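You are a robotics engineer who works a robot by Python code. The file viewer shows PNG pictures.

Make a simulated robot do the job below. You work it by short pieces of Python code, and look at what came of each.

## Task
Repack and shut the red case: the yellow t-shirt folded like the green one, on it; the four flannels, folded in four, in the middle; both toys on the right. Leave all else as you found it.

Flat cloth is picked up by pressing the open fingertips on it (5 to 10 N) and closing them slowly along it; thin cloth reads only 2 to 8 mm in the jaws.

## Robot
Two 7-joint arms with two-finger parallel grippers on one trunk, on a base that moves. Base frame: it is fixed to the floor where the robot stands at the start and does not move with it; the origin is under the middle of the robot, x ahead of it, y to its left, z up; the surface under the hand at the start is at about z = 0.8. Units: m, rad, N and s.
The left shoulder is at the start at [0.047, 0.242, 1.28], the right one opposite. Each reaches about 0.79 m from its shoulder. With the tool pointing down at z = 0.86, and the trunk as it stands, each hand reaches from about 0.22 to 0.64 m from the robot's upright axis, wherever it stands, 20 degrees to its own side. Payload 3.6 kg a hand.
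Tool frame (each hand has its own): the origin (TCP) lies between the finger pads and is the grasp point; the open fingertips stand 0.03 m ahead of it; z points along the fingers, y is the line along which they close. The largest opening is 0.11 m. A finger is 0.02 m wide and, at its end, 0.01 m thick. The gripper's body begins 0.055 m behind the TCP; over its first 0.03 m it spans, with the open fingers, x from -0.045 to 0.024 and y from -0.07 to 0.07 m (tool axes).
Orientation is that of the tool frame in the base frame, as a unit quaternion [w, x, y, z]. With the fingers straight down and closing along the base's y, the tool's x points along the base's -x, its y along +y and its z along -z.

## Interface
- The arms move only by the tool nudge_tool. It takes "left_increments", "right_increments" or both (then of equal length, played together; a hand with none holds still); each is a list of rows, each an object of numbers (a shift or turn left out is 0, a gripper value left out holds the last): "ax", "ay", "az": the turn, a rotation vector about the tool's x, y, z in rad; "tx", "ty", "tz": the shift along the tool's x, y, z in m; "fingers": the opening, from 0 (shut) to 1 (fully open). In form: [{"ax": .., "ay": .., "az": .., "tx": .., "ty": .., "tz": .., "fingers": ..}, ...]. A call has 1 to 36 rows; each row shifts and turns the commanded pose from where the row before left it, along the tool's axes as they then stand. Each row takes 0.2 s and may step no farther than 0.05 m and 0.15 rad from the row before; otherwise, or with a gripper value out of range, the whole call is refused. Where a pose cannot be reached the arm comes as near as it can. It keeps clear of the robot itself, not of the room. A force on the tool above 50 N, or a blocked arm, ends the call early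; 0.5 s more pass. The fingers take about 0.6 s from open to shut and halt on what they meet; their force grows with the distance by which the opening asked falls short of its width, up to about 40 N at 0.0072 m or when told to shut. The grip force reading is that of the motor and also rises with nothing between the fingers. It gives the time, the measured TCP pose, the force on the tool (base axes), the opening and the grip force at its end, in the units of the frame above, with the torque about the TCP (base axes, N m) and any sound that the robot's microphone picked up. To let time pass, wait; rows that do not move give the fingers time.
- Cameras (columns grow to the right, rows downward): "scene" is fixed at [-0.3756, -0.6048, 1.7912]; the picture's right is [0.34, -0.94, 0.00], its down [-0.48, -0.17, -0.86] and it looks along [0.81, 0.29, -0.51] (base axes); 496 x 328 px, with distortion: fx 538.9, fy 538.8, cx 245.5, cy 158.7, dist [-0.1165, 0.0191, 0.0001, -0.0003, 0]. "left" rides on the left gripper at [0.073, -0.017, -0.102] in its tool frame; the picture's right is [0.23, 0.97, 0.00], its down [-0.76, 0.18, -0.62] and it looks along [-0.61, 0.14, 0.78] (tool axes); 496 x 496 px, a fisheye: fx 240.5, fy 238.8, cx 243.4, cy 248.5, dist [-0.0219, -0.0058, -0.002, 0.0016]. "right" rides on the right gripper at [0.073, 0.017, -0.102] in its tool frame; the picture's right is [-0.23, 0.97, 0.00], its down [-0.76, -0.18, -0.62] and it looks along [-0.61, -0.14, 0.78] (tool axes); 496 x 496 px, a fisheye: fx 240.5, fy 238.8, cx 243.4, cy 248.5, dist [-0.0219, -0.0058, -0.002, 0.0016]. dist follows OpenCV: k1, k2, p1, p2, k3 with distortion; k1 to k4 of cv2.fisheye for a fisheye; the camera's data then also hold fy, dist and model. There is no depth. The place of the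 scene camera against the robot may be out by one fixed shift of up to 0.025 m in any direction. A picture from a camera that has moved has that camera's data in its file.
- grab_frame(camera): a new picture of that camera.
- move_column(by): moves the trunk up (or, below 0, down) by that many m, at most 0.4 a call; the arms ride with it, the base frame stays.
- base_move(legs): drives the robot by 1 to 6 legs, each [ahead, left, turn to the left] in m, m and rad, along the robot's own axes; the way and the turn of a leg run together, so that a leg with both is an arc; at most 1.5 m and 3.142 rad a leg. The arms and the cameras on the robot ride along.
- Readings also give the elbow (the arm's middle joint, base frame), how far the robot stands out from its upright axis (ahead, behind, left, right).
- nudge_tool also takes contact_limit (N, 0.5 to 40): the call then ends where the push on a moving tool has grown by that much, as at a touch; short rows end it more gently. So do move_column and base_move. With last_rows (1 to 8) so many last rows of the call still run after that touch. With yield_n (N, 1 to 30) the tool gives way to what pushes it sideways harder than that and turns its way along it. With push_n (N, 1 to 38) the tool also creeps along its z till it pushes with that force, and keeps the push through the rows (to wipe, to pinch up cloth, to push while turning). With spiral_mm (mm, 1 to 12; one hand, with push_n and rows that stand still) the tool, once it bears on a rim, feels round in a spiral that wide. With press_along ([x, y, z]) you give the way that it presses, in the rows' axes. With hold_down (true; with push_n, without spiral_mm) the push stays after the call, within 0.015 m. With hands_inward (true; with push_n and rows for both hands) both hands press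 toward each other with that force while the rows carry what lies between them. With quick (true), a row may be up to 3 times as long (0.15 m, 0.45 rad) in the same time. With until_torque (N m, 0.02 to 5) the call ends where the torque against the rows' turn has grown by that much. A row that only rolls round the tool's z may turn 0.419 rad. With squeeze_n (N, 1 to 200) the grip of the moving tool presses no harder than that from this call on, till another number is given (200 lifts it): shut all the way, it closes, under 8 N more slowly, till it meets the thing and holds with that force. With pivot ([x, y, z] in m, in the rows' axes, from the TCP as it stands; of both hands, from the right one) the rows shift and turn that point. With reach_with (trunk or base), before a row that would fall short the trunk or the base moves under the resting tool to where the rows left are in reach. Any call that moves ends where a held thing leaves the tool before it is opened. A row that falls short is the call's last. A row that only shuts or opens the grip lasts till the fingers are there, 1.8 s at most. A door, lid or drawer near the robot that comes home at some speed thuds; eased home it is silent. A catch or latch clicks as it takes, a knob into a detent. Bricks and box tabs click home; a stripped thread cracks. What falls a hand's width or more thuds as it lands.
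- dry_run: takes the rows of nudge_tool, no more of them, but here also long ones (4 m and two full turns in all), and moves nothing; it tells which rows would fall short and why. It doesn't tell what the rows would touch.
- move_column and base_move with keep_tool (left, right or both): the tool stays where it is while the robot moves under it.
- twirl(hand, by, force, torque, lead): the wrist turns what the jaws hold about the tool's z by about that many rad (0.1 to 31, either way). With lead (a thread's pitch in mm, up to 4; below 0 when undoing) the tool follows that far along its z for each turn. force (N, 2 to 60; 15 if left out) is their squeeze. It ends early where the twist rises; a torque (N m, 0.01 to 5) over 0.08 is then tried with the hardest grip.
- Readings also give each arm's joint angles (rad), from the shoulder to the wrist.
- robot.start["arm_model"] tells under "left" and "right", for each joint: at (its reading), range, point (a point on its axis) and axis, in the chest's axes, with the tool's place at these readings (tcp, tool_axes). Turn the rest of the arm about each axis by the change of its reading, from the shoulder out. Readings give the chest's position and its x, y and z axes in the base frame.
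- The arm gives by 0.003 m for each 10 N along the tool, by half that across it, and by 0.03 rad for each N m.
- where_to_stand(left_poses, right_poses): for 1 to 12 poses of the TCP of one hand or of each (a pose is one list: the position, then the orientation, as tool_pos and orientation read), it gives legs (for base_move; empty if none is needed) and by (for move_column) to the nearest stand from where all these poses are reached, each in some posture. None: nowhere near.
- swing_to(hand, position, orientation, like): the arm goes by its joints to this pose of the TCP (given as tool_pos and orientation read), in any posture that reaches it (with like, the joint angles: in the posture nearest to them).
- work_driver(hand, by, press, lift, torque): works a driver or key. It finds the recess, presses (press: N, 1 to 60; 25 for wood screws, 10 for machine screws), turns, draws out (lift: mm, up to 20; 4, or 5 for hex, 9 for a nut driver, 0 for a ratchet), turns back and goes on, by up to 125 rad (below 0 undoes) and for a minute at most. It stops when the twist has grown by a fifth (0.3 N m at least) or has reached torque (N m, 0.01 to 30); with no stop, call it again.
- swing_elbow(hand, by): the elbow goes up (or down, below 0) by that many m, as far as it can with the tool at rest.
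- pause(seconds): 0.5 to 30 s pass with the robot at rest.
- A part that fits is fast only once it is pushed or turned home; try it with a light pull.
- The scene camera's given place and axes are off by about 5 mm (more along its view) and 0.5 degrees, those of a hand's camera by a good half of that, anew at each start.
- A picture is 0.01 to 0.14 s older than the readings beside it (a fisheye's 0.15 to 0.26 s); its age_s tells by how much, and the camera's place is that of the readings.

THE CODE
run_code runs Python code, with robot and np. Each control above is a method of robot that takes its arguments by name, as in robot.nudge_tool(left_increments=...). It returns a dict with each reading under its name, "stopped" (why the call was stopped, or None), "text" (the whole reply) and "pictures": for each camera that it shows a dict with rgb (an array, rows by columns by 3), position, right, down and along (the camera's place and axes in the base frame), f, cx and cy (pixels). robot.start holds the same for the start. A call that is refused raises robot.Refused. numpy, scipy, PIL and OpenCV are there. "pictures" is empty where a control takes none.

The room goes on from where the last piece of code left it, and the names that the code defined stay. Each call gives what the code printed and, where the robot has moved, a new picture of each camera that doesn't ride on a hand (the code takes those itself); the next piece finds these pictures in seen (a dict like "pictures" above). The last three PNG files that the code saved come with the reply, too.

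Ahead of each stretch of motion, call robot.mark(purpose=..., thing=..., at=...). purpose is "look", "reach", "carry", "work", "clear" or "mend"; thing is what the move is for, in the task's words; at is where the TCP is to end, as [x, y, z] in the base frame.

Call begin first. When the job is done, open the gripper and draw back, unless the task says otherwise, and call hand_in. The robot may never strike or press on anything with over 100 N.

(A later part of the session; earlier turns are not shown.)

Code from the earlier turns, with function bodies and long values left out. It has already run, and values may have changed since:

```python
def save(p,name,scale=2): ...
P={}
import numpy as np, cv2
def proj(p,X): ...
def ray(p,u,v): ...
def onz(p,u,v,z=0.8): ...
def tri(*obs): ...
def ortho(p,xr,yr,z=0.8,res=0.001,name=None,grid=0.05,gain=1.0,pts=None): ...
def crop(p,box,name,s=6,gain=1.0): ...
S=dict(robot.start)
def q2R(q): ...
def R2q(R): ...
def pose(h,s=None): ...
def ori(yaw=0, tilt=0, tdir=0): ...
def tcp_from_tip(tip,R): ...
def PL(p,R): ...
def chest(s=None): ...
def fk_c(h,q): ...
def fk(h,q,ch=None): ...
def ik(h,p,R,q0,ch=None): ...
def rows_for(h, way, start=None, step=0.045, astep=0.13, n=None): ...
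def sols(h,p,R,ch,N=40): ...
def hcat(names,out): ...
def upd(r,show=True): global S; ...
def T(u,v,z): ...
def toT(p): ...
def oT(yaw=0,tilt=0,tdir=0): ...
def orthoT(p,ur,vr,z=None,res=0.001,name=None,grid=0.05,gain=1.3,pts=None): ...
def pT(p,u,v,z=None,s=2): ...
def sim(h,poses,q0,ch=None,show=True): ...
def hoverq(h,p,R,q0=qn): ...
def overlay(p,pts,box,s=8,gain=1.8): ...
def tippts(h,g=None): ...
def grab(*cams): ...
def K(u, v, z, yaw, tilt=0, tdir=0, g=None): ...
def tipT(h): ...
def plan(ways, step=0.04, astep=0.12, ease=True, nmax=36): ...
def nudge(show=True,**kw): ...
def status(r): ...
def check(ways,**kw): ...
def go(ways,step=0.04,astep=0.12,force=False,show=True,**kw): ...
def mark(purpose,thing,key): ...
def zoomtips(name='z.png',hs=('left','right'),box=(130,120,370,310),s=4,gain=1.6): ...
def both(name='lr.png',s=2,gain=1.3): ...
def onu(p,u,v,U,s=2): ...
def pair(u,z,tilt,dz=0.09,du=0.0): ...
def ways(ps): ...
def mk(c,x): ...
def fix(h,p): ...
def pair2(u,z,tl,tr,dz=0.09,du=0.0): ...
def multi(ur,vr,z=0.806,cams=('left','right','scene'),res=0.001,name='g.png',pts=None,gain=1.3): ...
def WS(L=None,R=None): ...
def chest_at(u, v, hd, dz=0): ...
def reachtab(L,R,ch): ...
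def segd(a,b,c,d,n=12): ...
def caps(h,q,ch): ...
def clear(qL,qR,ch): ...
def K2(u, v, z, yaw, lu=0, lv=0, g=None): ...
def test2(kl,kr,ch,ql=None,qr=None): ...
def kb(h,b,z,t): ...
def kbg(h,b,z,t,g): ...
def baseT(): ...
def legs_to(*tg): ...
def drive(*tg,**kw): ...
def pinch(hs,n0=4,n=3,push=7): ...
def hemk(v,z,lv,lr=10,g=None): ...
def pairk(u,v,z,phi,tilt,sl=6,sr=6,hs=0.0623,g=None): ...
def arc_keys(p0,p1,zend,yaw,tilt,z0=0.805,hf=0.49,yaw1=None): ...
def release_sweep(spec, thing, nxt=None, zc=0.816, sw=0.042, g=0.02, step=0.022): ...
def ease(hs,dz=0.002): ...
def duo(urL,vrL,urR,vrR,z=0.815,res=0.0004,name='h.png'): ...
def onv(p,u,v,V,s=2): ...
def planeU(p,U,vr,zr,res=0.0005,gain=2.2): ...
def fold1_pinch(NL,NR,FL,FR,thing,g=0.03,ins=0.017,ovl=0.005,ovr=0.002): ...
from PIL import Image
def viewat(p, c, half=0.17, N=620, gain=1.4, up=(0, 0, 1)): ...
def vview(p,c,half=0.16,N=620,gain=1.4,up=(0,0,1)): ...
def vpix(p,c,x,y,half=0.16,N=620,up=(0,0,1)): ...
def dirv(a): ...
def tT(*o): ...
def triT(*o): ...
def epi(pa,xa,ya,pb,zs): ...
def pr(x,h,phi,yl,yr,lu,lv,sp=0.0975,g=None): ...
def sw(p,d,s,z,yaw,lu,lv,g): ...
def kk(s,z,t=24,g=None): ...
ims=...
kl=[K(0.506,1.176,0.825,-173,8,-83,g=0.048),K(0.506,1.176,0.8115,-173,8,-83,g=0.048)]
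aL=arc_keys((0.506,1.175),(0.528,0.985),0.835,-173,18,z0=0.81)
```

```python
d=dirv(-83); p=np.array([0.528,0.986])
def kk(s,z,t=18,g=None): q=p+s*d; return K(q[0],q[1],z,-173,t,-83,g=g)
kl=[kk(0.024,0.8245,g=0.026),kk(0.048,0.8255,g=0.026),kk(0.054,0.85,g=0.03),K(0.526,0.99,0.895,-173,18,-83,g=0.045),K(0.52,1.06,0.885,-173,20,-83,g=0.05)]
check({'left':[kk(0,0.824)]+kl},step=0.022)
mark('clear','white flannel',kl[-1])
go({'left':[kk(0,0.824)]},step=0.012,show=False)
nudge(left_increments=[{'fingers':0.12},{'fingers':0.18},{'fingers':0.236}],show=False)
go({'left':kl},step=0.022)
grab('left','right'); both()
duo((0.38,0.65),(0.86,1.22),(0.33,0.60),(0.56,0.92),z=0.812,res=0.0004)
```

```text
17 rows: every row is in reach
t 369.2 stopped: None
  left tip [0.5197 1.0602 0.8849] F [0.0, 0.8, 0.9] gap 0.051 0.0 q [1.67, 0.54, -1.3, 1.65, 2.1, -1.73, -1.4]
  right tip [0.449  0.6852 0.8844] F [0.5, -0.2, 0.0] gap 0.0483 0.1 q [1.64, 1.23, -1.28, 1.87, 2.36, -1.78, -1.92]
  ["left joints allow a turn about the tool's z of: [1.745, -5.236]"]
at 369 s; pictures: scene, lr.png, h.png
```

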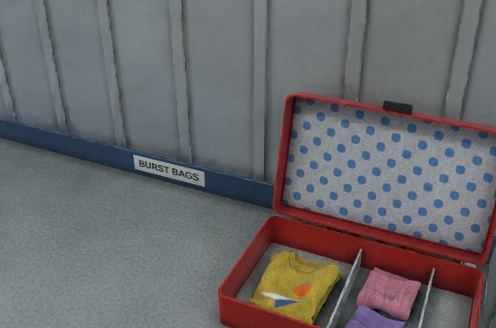

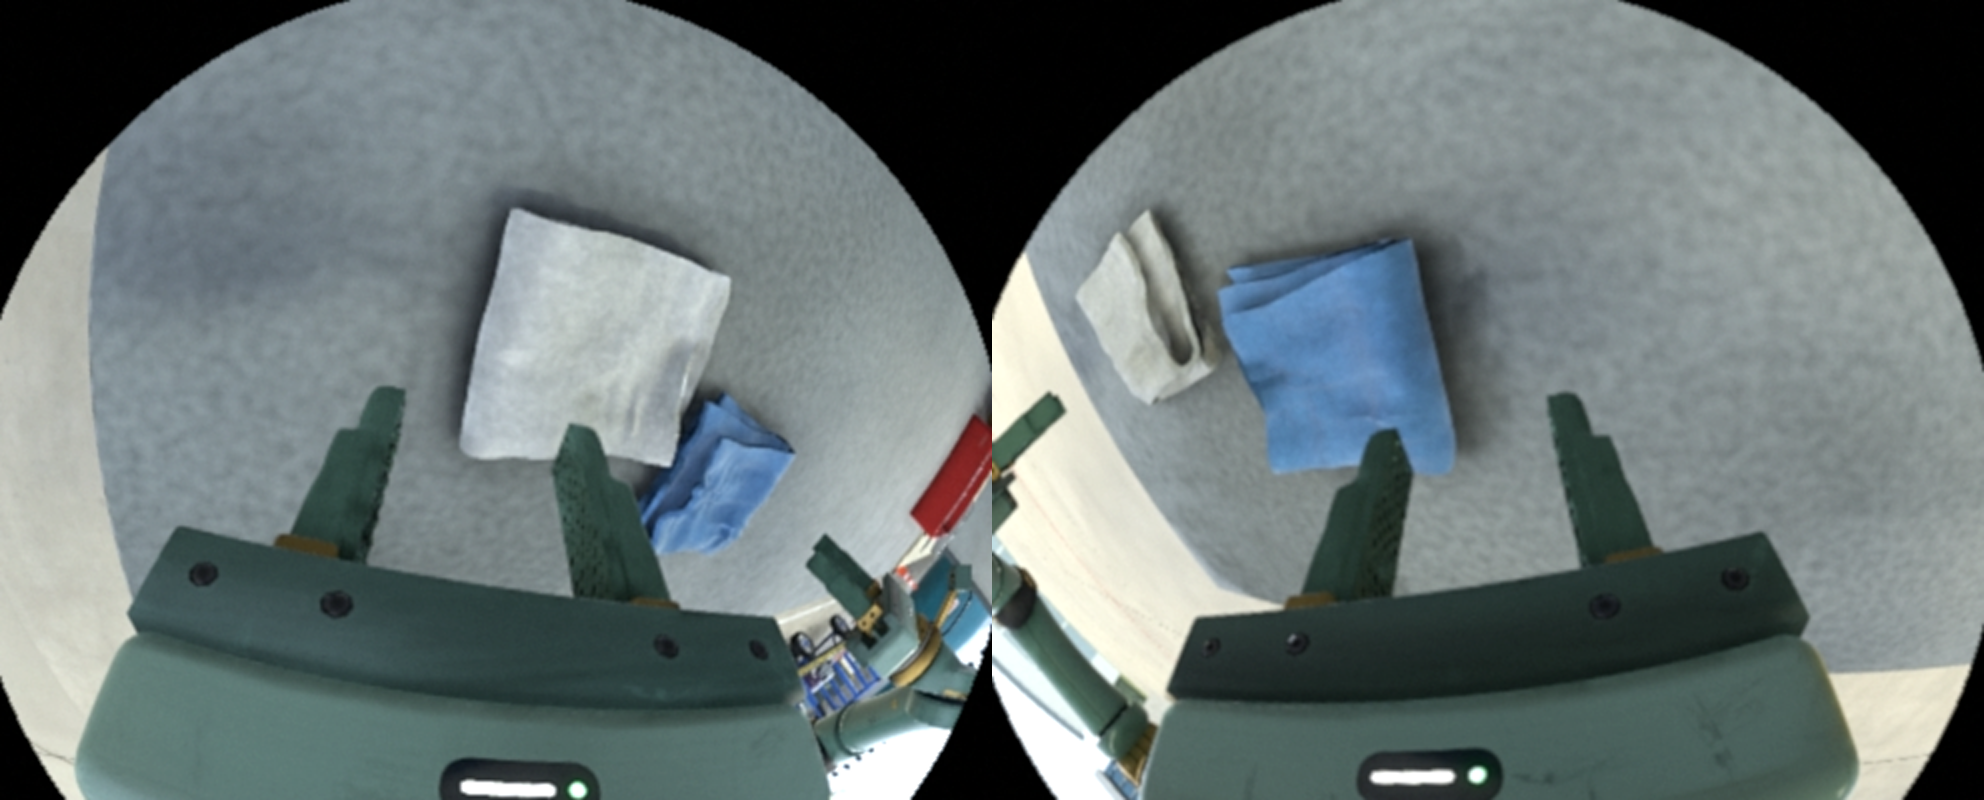

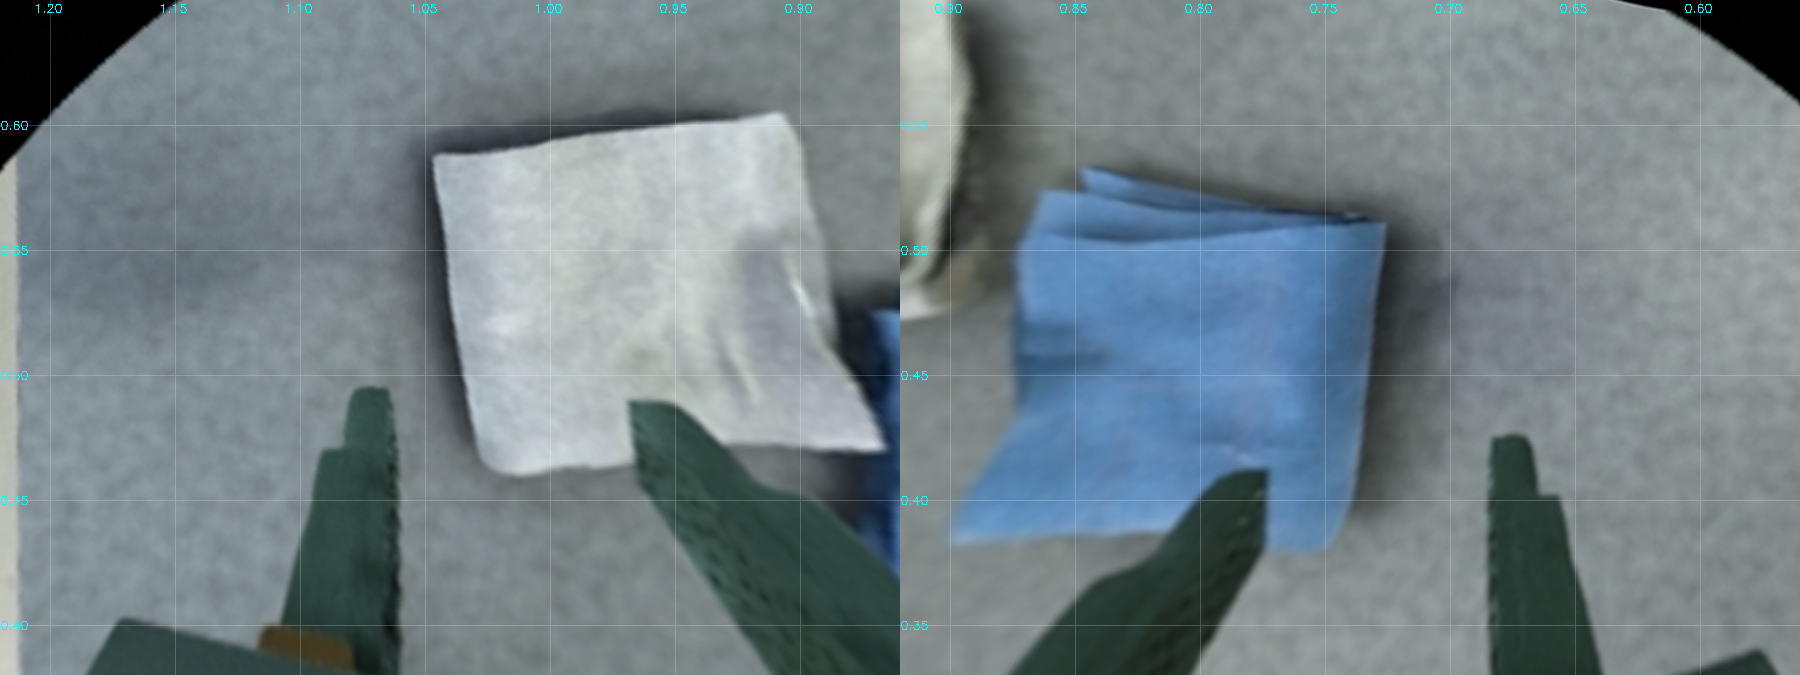

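```python
ims=[vview(P['right'],(0.53,0.95,0.815),half=0.11),vview(P['left'],(0.53,0.96,0.815),half=0.11),vview(P['left'],(0.45,0.80,0.815),half=0.11)]
Image.fromarray(np.hstack(ims)).save('v.png')
print(toT(P['right']['position']),toT(P['left']['position']))
```

```text
[0.5256587  0.61854855 1.0039135 ] [0.58845146 1.13064843 1.00231674]
at 369 s; pictures: v.png
```

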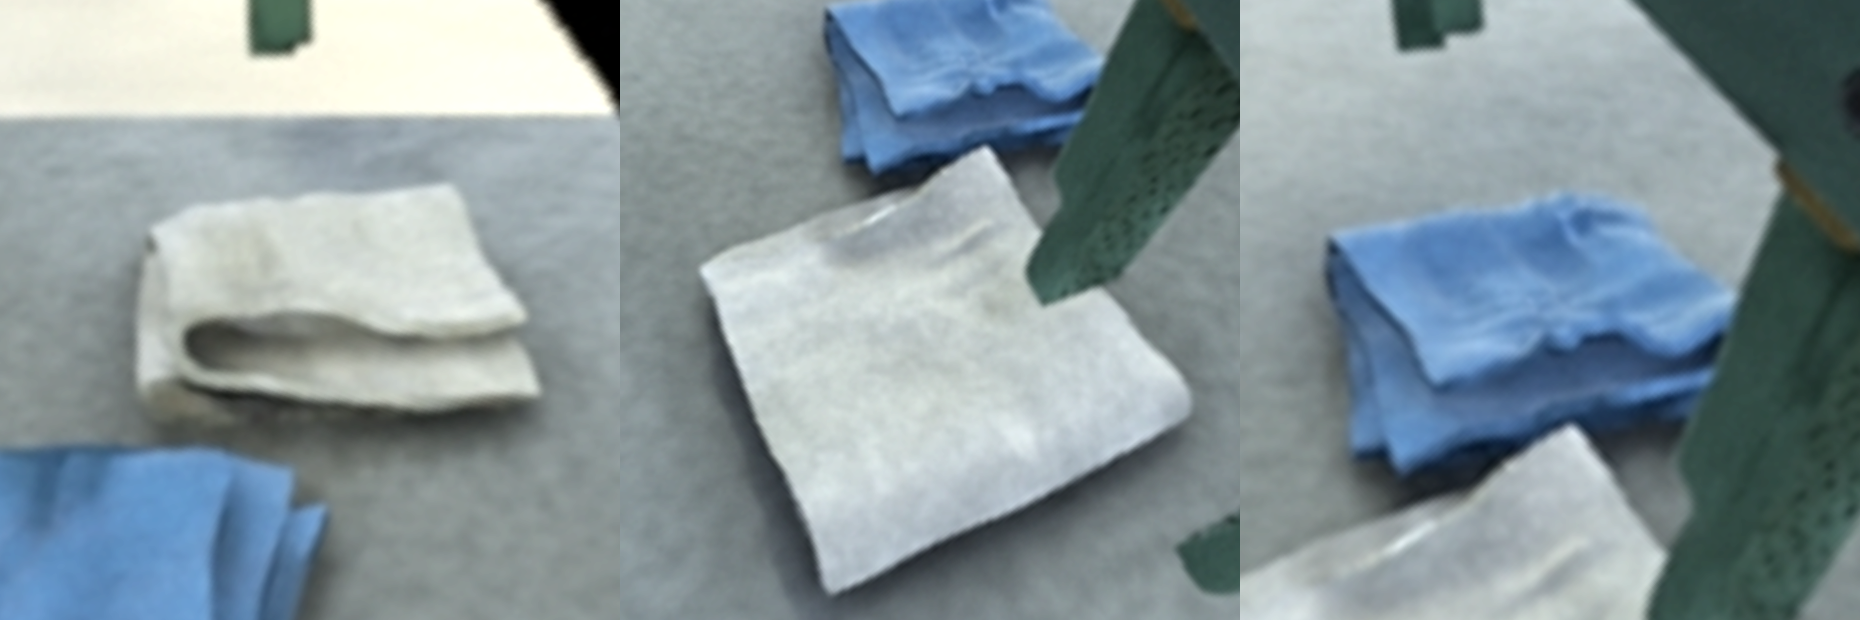

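```python
cR=(0.53,0.95,0.815); cL=(0.53,0.96,0.815)
def vp(cam,c,x,y): return vpix(P[cam],c,x,y,half=0.11)
print('top far',triT(vp('right',cR,525,318),vp('left',cL,80,270)))
print('top near',triT(vp('right',cR,185,325),vp('left',cL,368,147)))
print('apex far',triT(vp('right',cR,455,186),vp('left',cL,212,594)))
for nm,x,y in (('3rd far',540,393),('low near',148,412),('low near2',215,420),('mid under',400,410)):
    o=vp('right',cR,x,y); print(nm,[np.round(pT(o[0],o[1],o[2],z,s=1),3) for z in (0.803,0.81,0.817)])
```

```text
top far (array([0.6025, 0.9254, 0.8255]), array([0.0013, 0.0013]))
top near (array([0.4887, 0.9039, 0.8373]), array([0.0026, 0.0026]))
apex far (array([0.5907, 1.0498, 0.8195]), array([0.0038, 0.0038]))
3rd far [array([0.606, 0.914, 0.803]), array([0.603, 0.904, 0.81 ]), array([0.601, 0.893, 0.817])]
low near [array([0.477, 0.905, 0.803]), array([0.479, 0.895, 0.81 ]), array([0.48 , 0.885, 0.817])]
low near2 [array([0.499, 0.9  , 0.803]), array([0.5 , 0.89, 0.81]), array([0.501, 0.88 , 0.817])]
mid under [array([0.559, 0.905, 0.803]), array([0.558, 0.895, 0.81 ]), array([0.556, 0.885, 0.817])]
at 369 s; pictures: none, as the robot has not moved
```

```python
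gl=np.array([0.529,1.021]); gr=np.array([0.450,0.751])
kl=[K(gl[0],gl[1]+0.008,0.845,-171,20,-81,g=0.05),K(gl[0],gl[1],0.8155,-171,20,-81,g=0.05)]
kr=[K(gr[0],gr[1]-0.008,0.845,173,20,83,g=0.05),K(gr[0],gr[1],0.815,173,20,83,g=0.05)]
mark('reach','white and blue flannels',kl[-1])
go({'left':kl,'right':kr},step=0.03)
robot.mark(purpose='work',thing='white and blue flannels',at=list(map(float,S['left_tool_pos'])))
pinch(['left','right'],n0=3,n=5,push=5)
grab('left','right'); zoomtips(); both()
```

```text
t 370.6 stopped: None
  left tip [0.5292 1.0212 0.8154] F [0.9, 2.0, 3.3] gap 0.051 0.1 q [1.54, 0.42, -1.33, 1.54, 1.89, -1.62, -1.42]
  right tip [0.4498 0.7515 0.815 ] F [0.4, -0.2, 0.0] gap 0.0483 0.0 q [1.48, 1.11, -1.31, 1.95, 2.06, -1.53, -1.79]
  ["left joints allow a turn about the tool's z of: [1.571, -5.236]", "right joints allow a turn about the tool's z of: [4.887, -1.222]"]
t 375.1 stopped: None
  left tip [0.5294 1.0199 0.816 ] F [0.3, -0.5, 6.5] gap 0.0096 38.1 q [1.54, 0.42, -1.33, 1.54, 1.89, -1.62, -1.42]
  right tip [0.4499 0.7538 0.81  ] F [1.0, 0.2, 6.0] gap 0.0093 39.5 q [1.46, 1.1, -1.31, 1.95, 2.04, -1.51, -1.8]
  ["left joints allow a turn about the tool's z of: [1.571, -5.236]", "right joints allow a turn about the tool's z of: [4.887, -1.222]"]
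at 375 s; pictures: scene, z.png, lr.png
```

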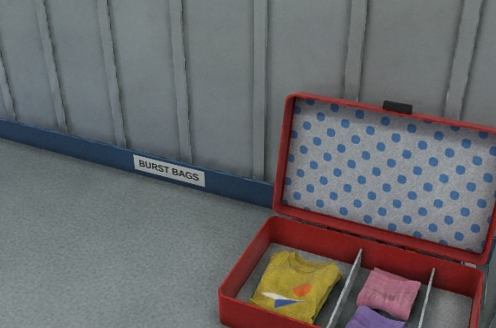

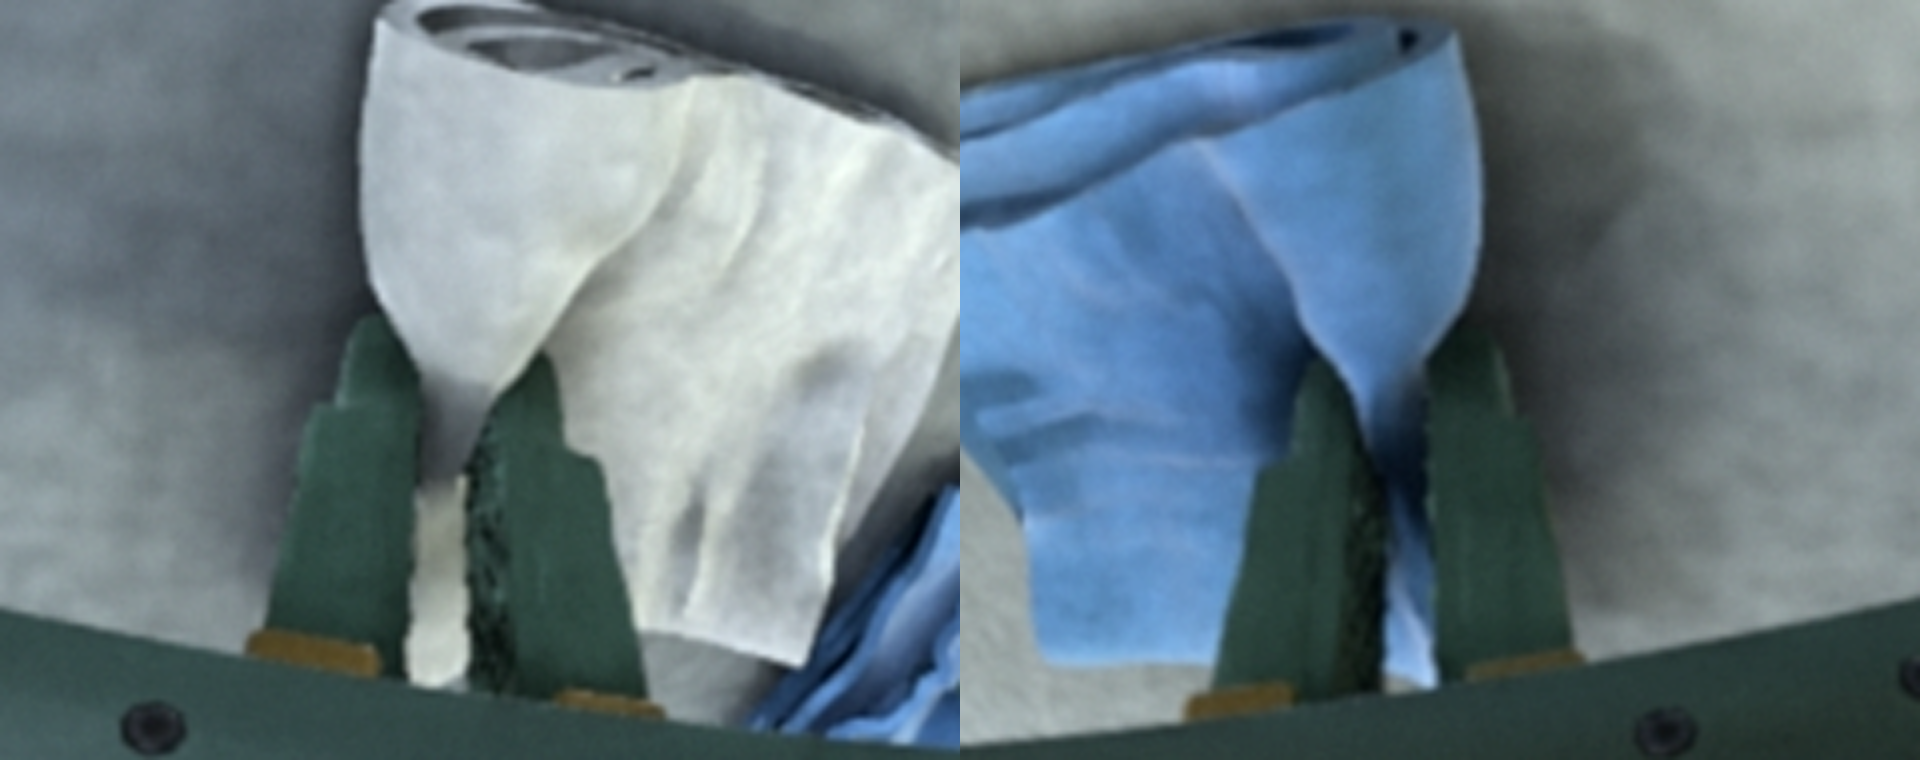

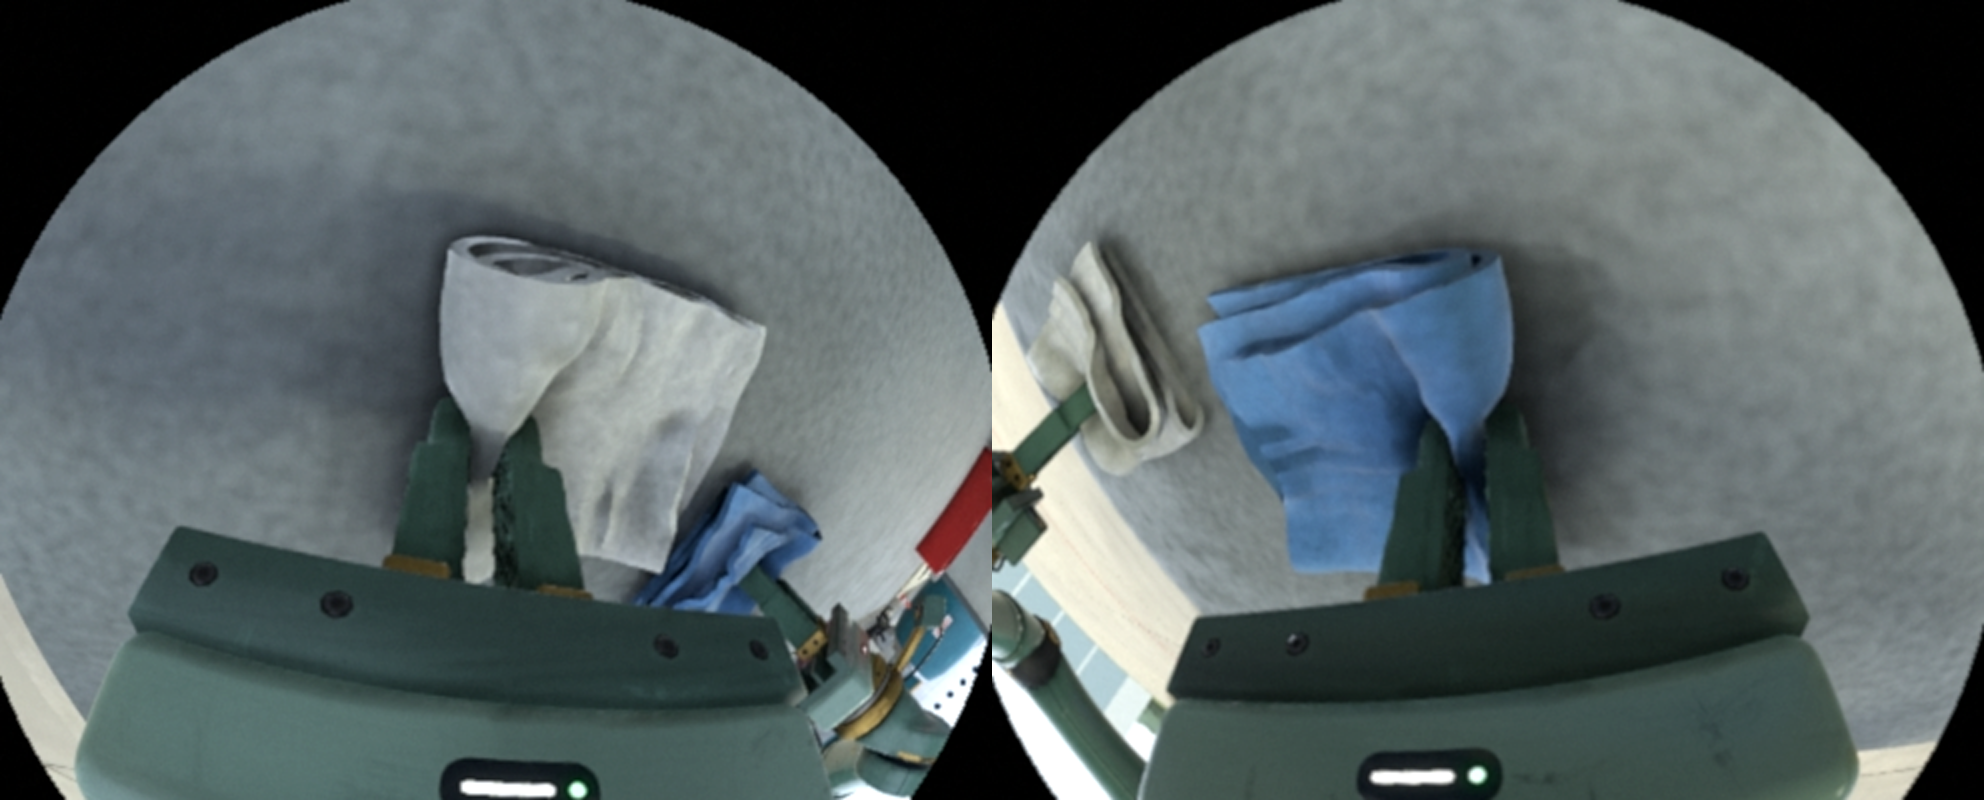

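```python
kl=[K(0.531,1.008,0.865,-171,20,-81),K(0.525,1.02,0.96,-175,18,-75),K(0.49,1.11,1.05,-180,18,-55)]
kr=[K(0.452,0.764,0.86,173,20,83),K(0.47,0.775,0.96,140,20,50),K(0.55,0.82,1.05,90,25,0)]
mark('carry','white and blue flannels',kr[-1])
go({'left':kl,'right':kr},step=0.03)
grab('left','right'); both()
```

```text
t 378.6 stopped: None
  left tip [0.4898 1.1092 1.0466] F [-0.1, 0.5, 0.6] gap 0.009 36.2 q [2.04, 0.65, -1.26, 1.77, 2.44, -2.03, -1.27]
  right tip [0.5521 0.8216 1.0463] F [0.2, 0.1, -0.7] gap 0.0084 39.5 q [2.23, 0.65, -1.55, 1.73, 2.16, -1.92, 0.12]
  ["left joints allow a turn about the tool's z of: [2.269, -5.061]", "right joints allow a turn about the tool's z of: [3.491, -3.665]"]
at 380 s; pictures: scene, lr.png
```

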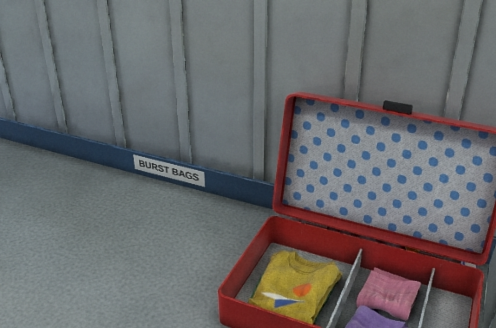

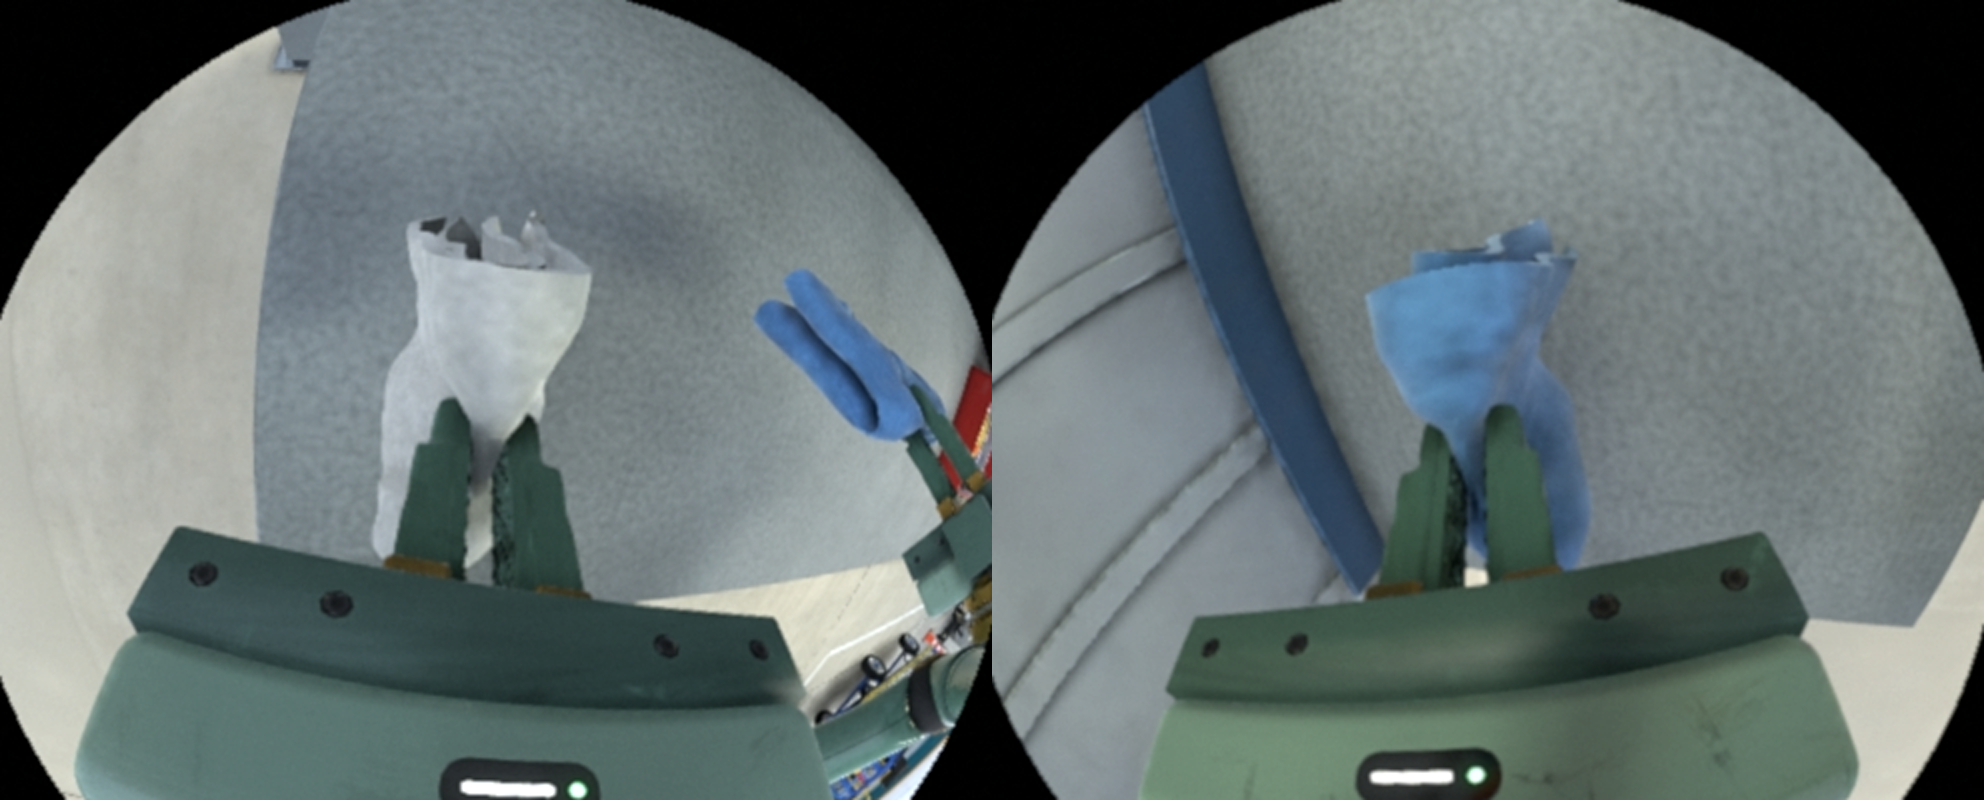

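```python
robot.mark(purpose='carry',thing='white and blue flannels',at=[float(x) for x in T(0.54,-0.555,1.08)])
drive((-0.058,-0.385,0))
print(baseT(),tipT('left'),tipT('right'))
grab('scene','left','right'); both()
crop(P['scene'],(200,60,496,328),'c1.png',s=4)
```

```text
t 387.3 stopped: None
  left tip [ 0.4769 -0.2652  1.0466] F [0.3, 0.3, 0.5] gap 0.009 36.5 q [2.04, 0.65, -1.26, 1.77, 2.44, -2.03, -1.27]
  right tip [ 0.5422 -0.5528  1.0462] F [0.3, -0.1, -0.4] gap 0.0084 39.9 q [2.23, 0.65, -1.55, 1.73, 2.16, -1.92, 0.11]
  base [-0.058 -0.384  0.229]
[-0.05765678 -0.38396008  0.22918312] [ 0.4768951  -0.26516029  1.04664427] [ 0.54217466 -0.55277891  1.04622316]
at 389 s; pictures: scene, lr.png, c1.png
```

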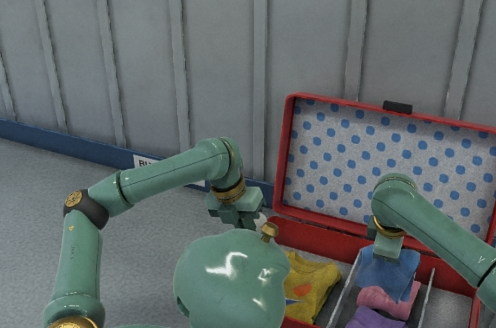

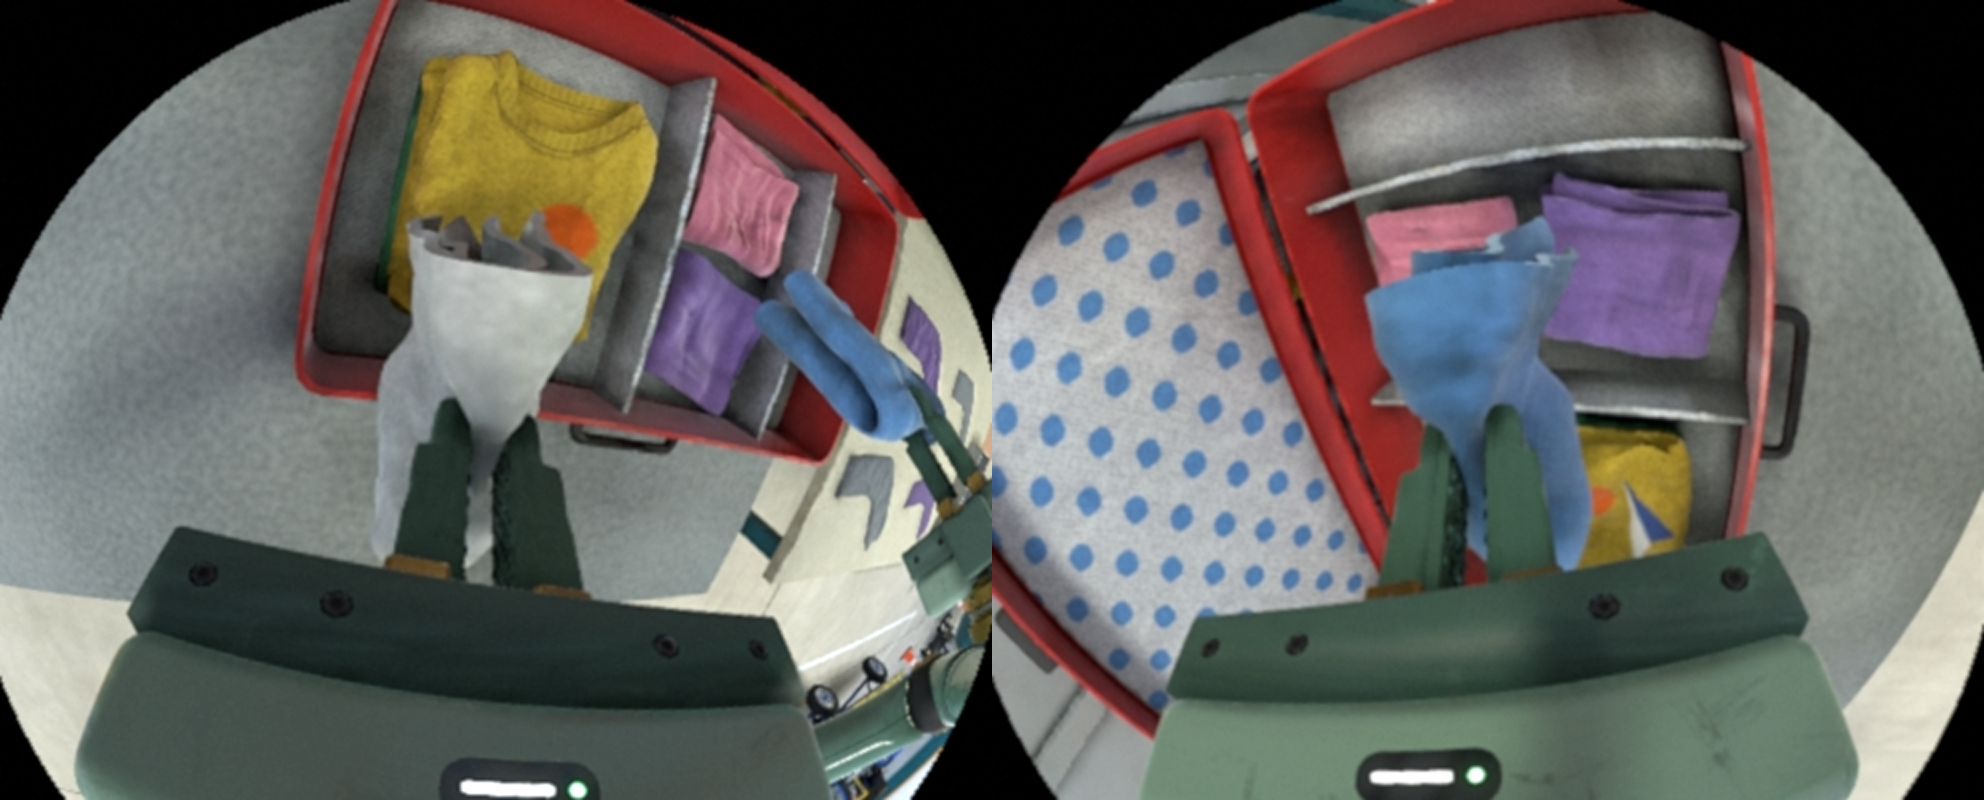

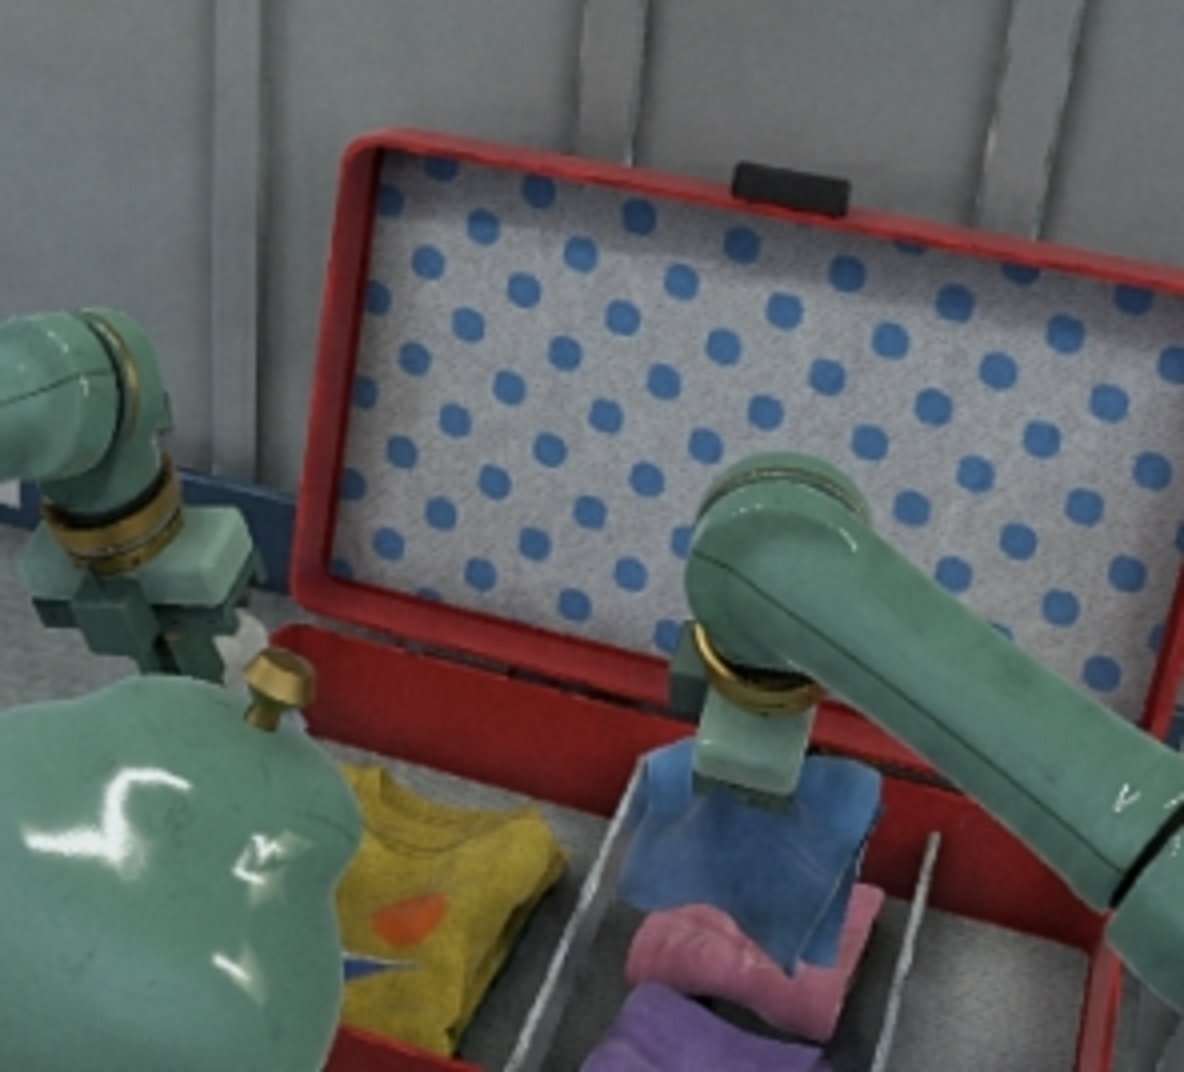

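```python
multi((0.40,0.80),(-0.80,-0.40),z=0.825,cams=('left','right','scene'),res=0.00065)
im=vview(P['left'],(0.56,-0.50,0.99),half=0.10); Image.fromarray(im).save('v.png')
for nm,x,y in (('b1',762,305),('b2',797,272),('apex',895,438),('tip',912,390)):
    print(nm,[np.round(onv(P['left'],x,y,V),3) for V in (-0.49,-0.50,-0.55)])
```

```text
b1 [array([ 0.561, -0.49 ,  0.938]), array([ 0.562, -0.5  ,  0.929]), array([ 0.568, -0.55 ,  0.886])]
b2 [array([ 0.593, -0.49 ,  0.962]), array([ 0.595, -0.5  ,  0.954]), array([ 0.607, -0.55 ,  0.914])]
apex [array([ 0.518, -0.49 ,  1.074]), array([ 0.518, -0.5  ,  1.07 ]), array([ 0.516, -0.55 ,  1.05 ])]
tip [array([ 0.548, -0.49 ,  1.073]), array([ 0.549, -0.5  ,  1.069]), array([ 0.552, -0.55 ,  1.05 ])]
at 389 s; pictures: g.png, v.png
```

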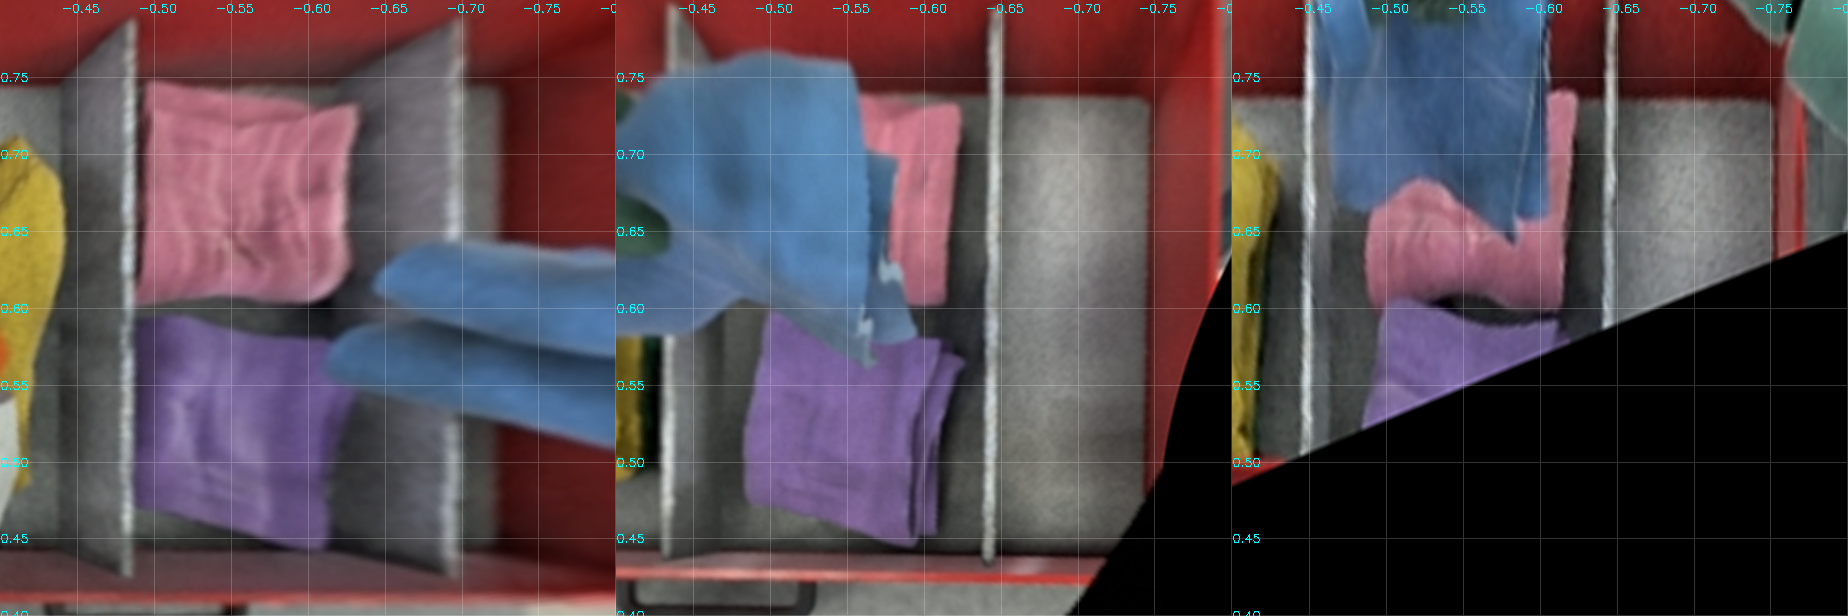

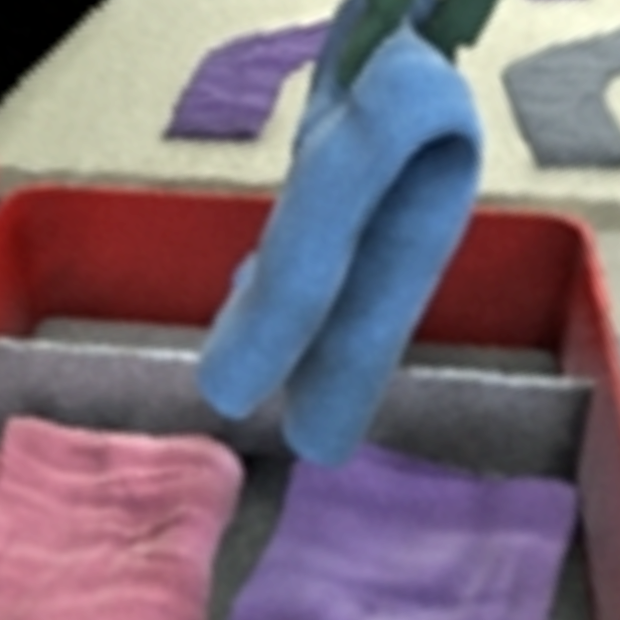

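```python
path=[(0.62,1.01,28),(0.68,0.97,30),(0.703,0.94,32),(0.69,0.924,31),(0.663,0.896,28),(0.643,0.868,25),(0.631,0.843,22)]
kr=[K(u,-0.555,z,90,t,0) for u,z,t in path]
mark('carry','blue flannel',kr[-1])
go({'right':kr},step=0.025)
grab('scene','left','right'); both()
multi((0.40,0.80),(-0.80,-0.40),z=0.835,cams=('left','right','scene'),res=0.00065)
```

```text
t 392.2 stopped: None
  left tip [ 0.4768 -0.264   1.0469] F [0.1, 0.5, 0.5] gap 0.009 36.9 q [2.04, 0.65, -1.26, 1.77, 2.45, -2.03, -1.27]
  right tip [ 0.6311 -0.5539  0.8433] F [0.4, 0.3, 0.8] gap 0.0084 39.2 q [1.77, 0.53, -1.57, 1.41, 1.66, -1.54, -0.19]
  ["right joints allow a turn about the tool's z of: [3.142, -2.793]"]
at 393 s; pictures: scene, lr.png, g.png
```

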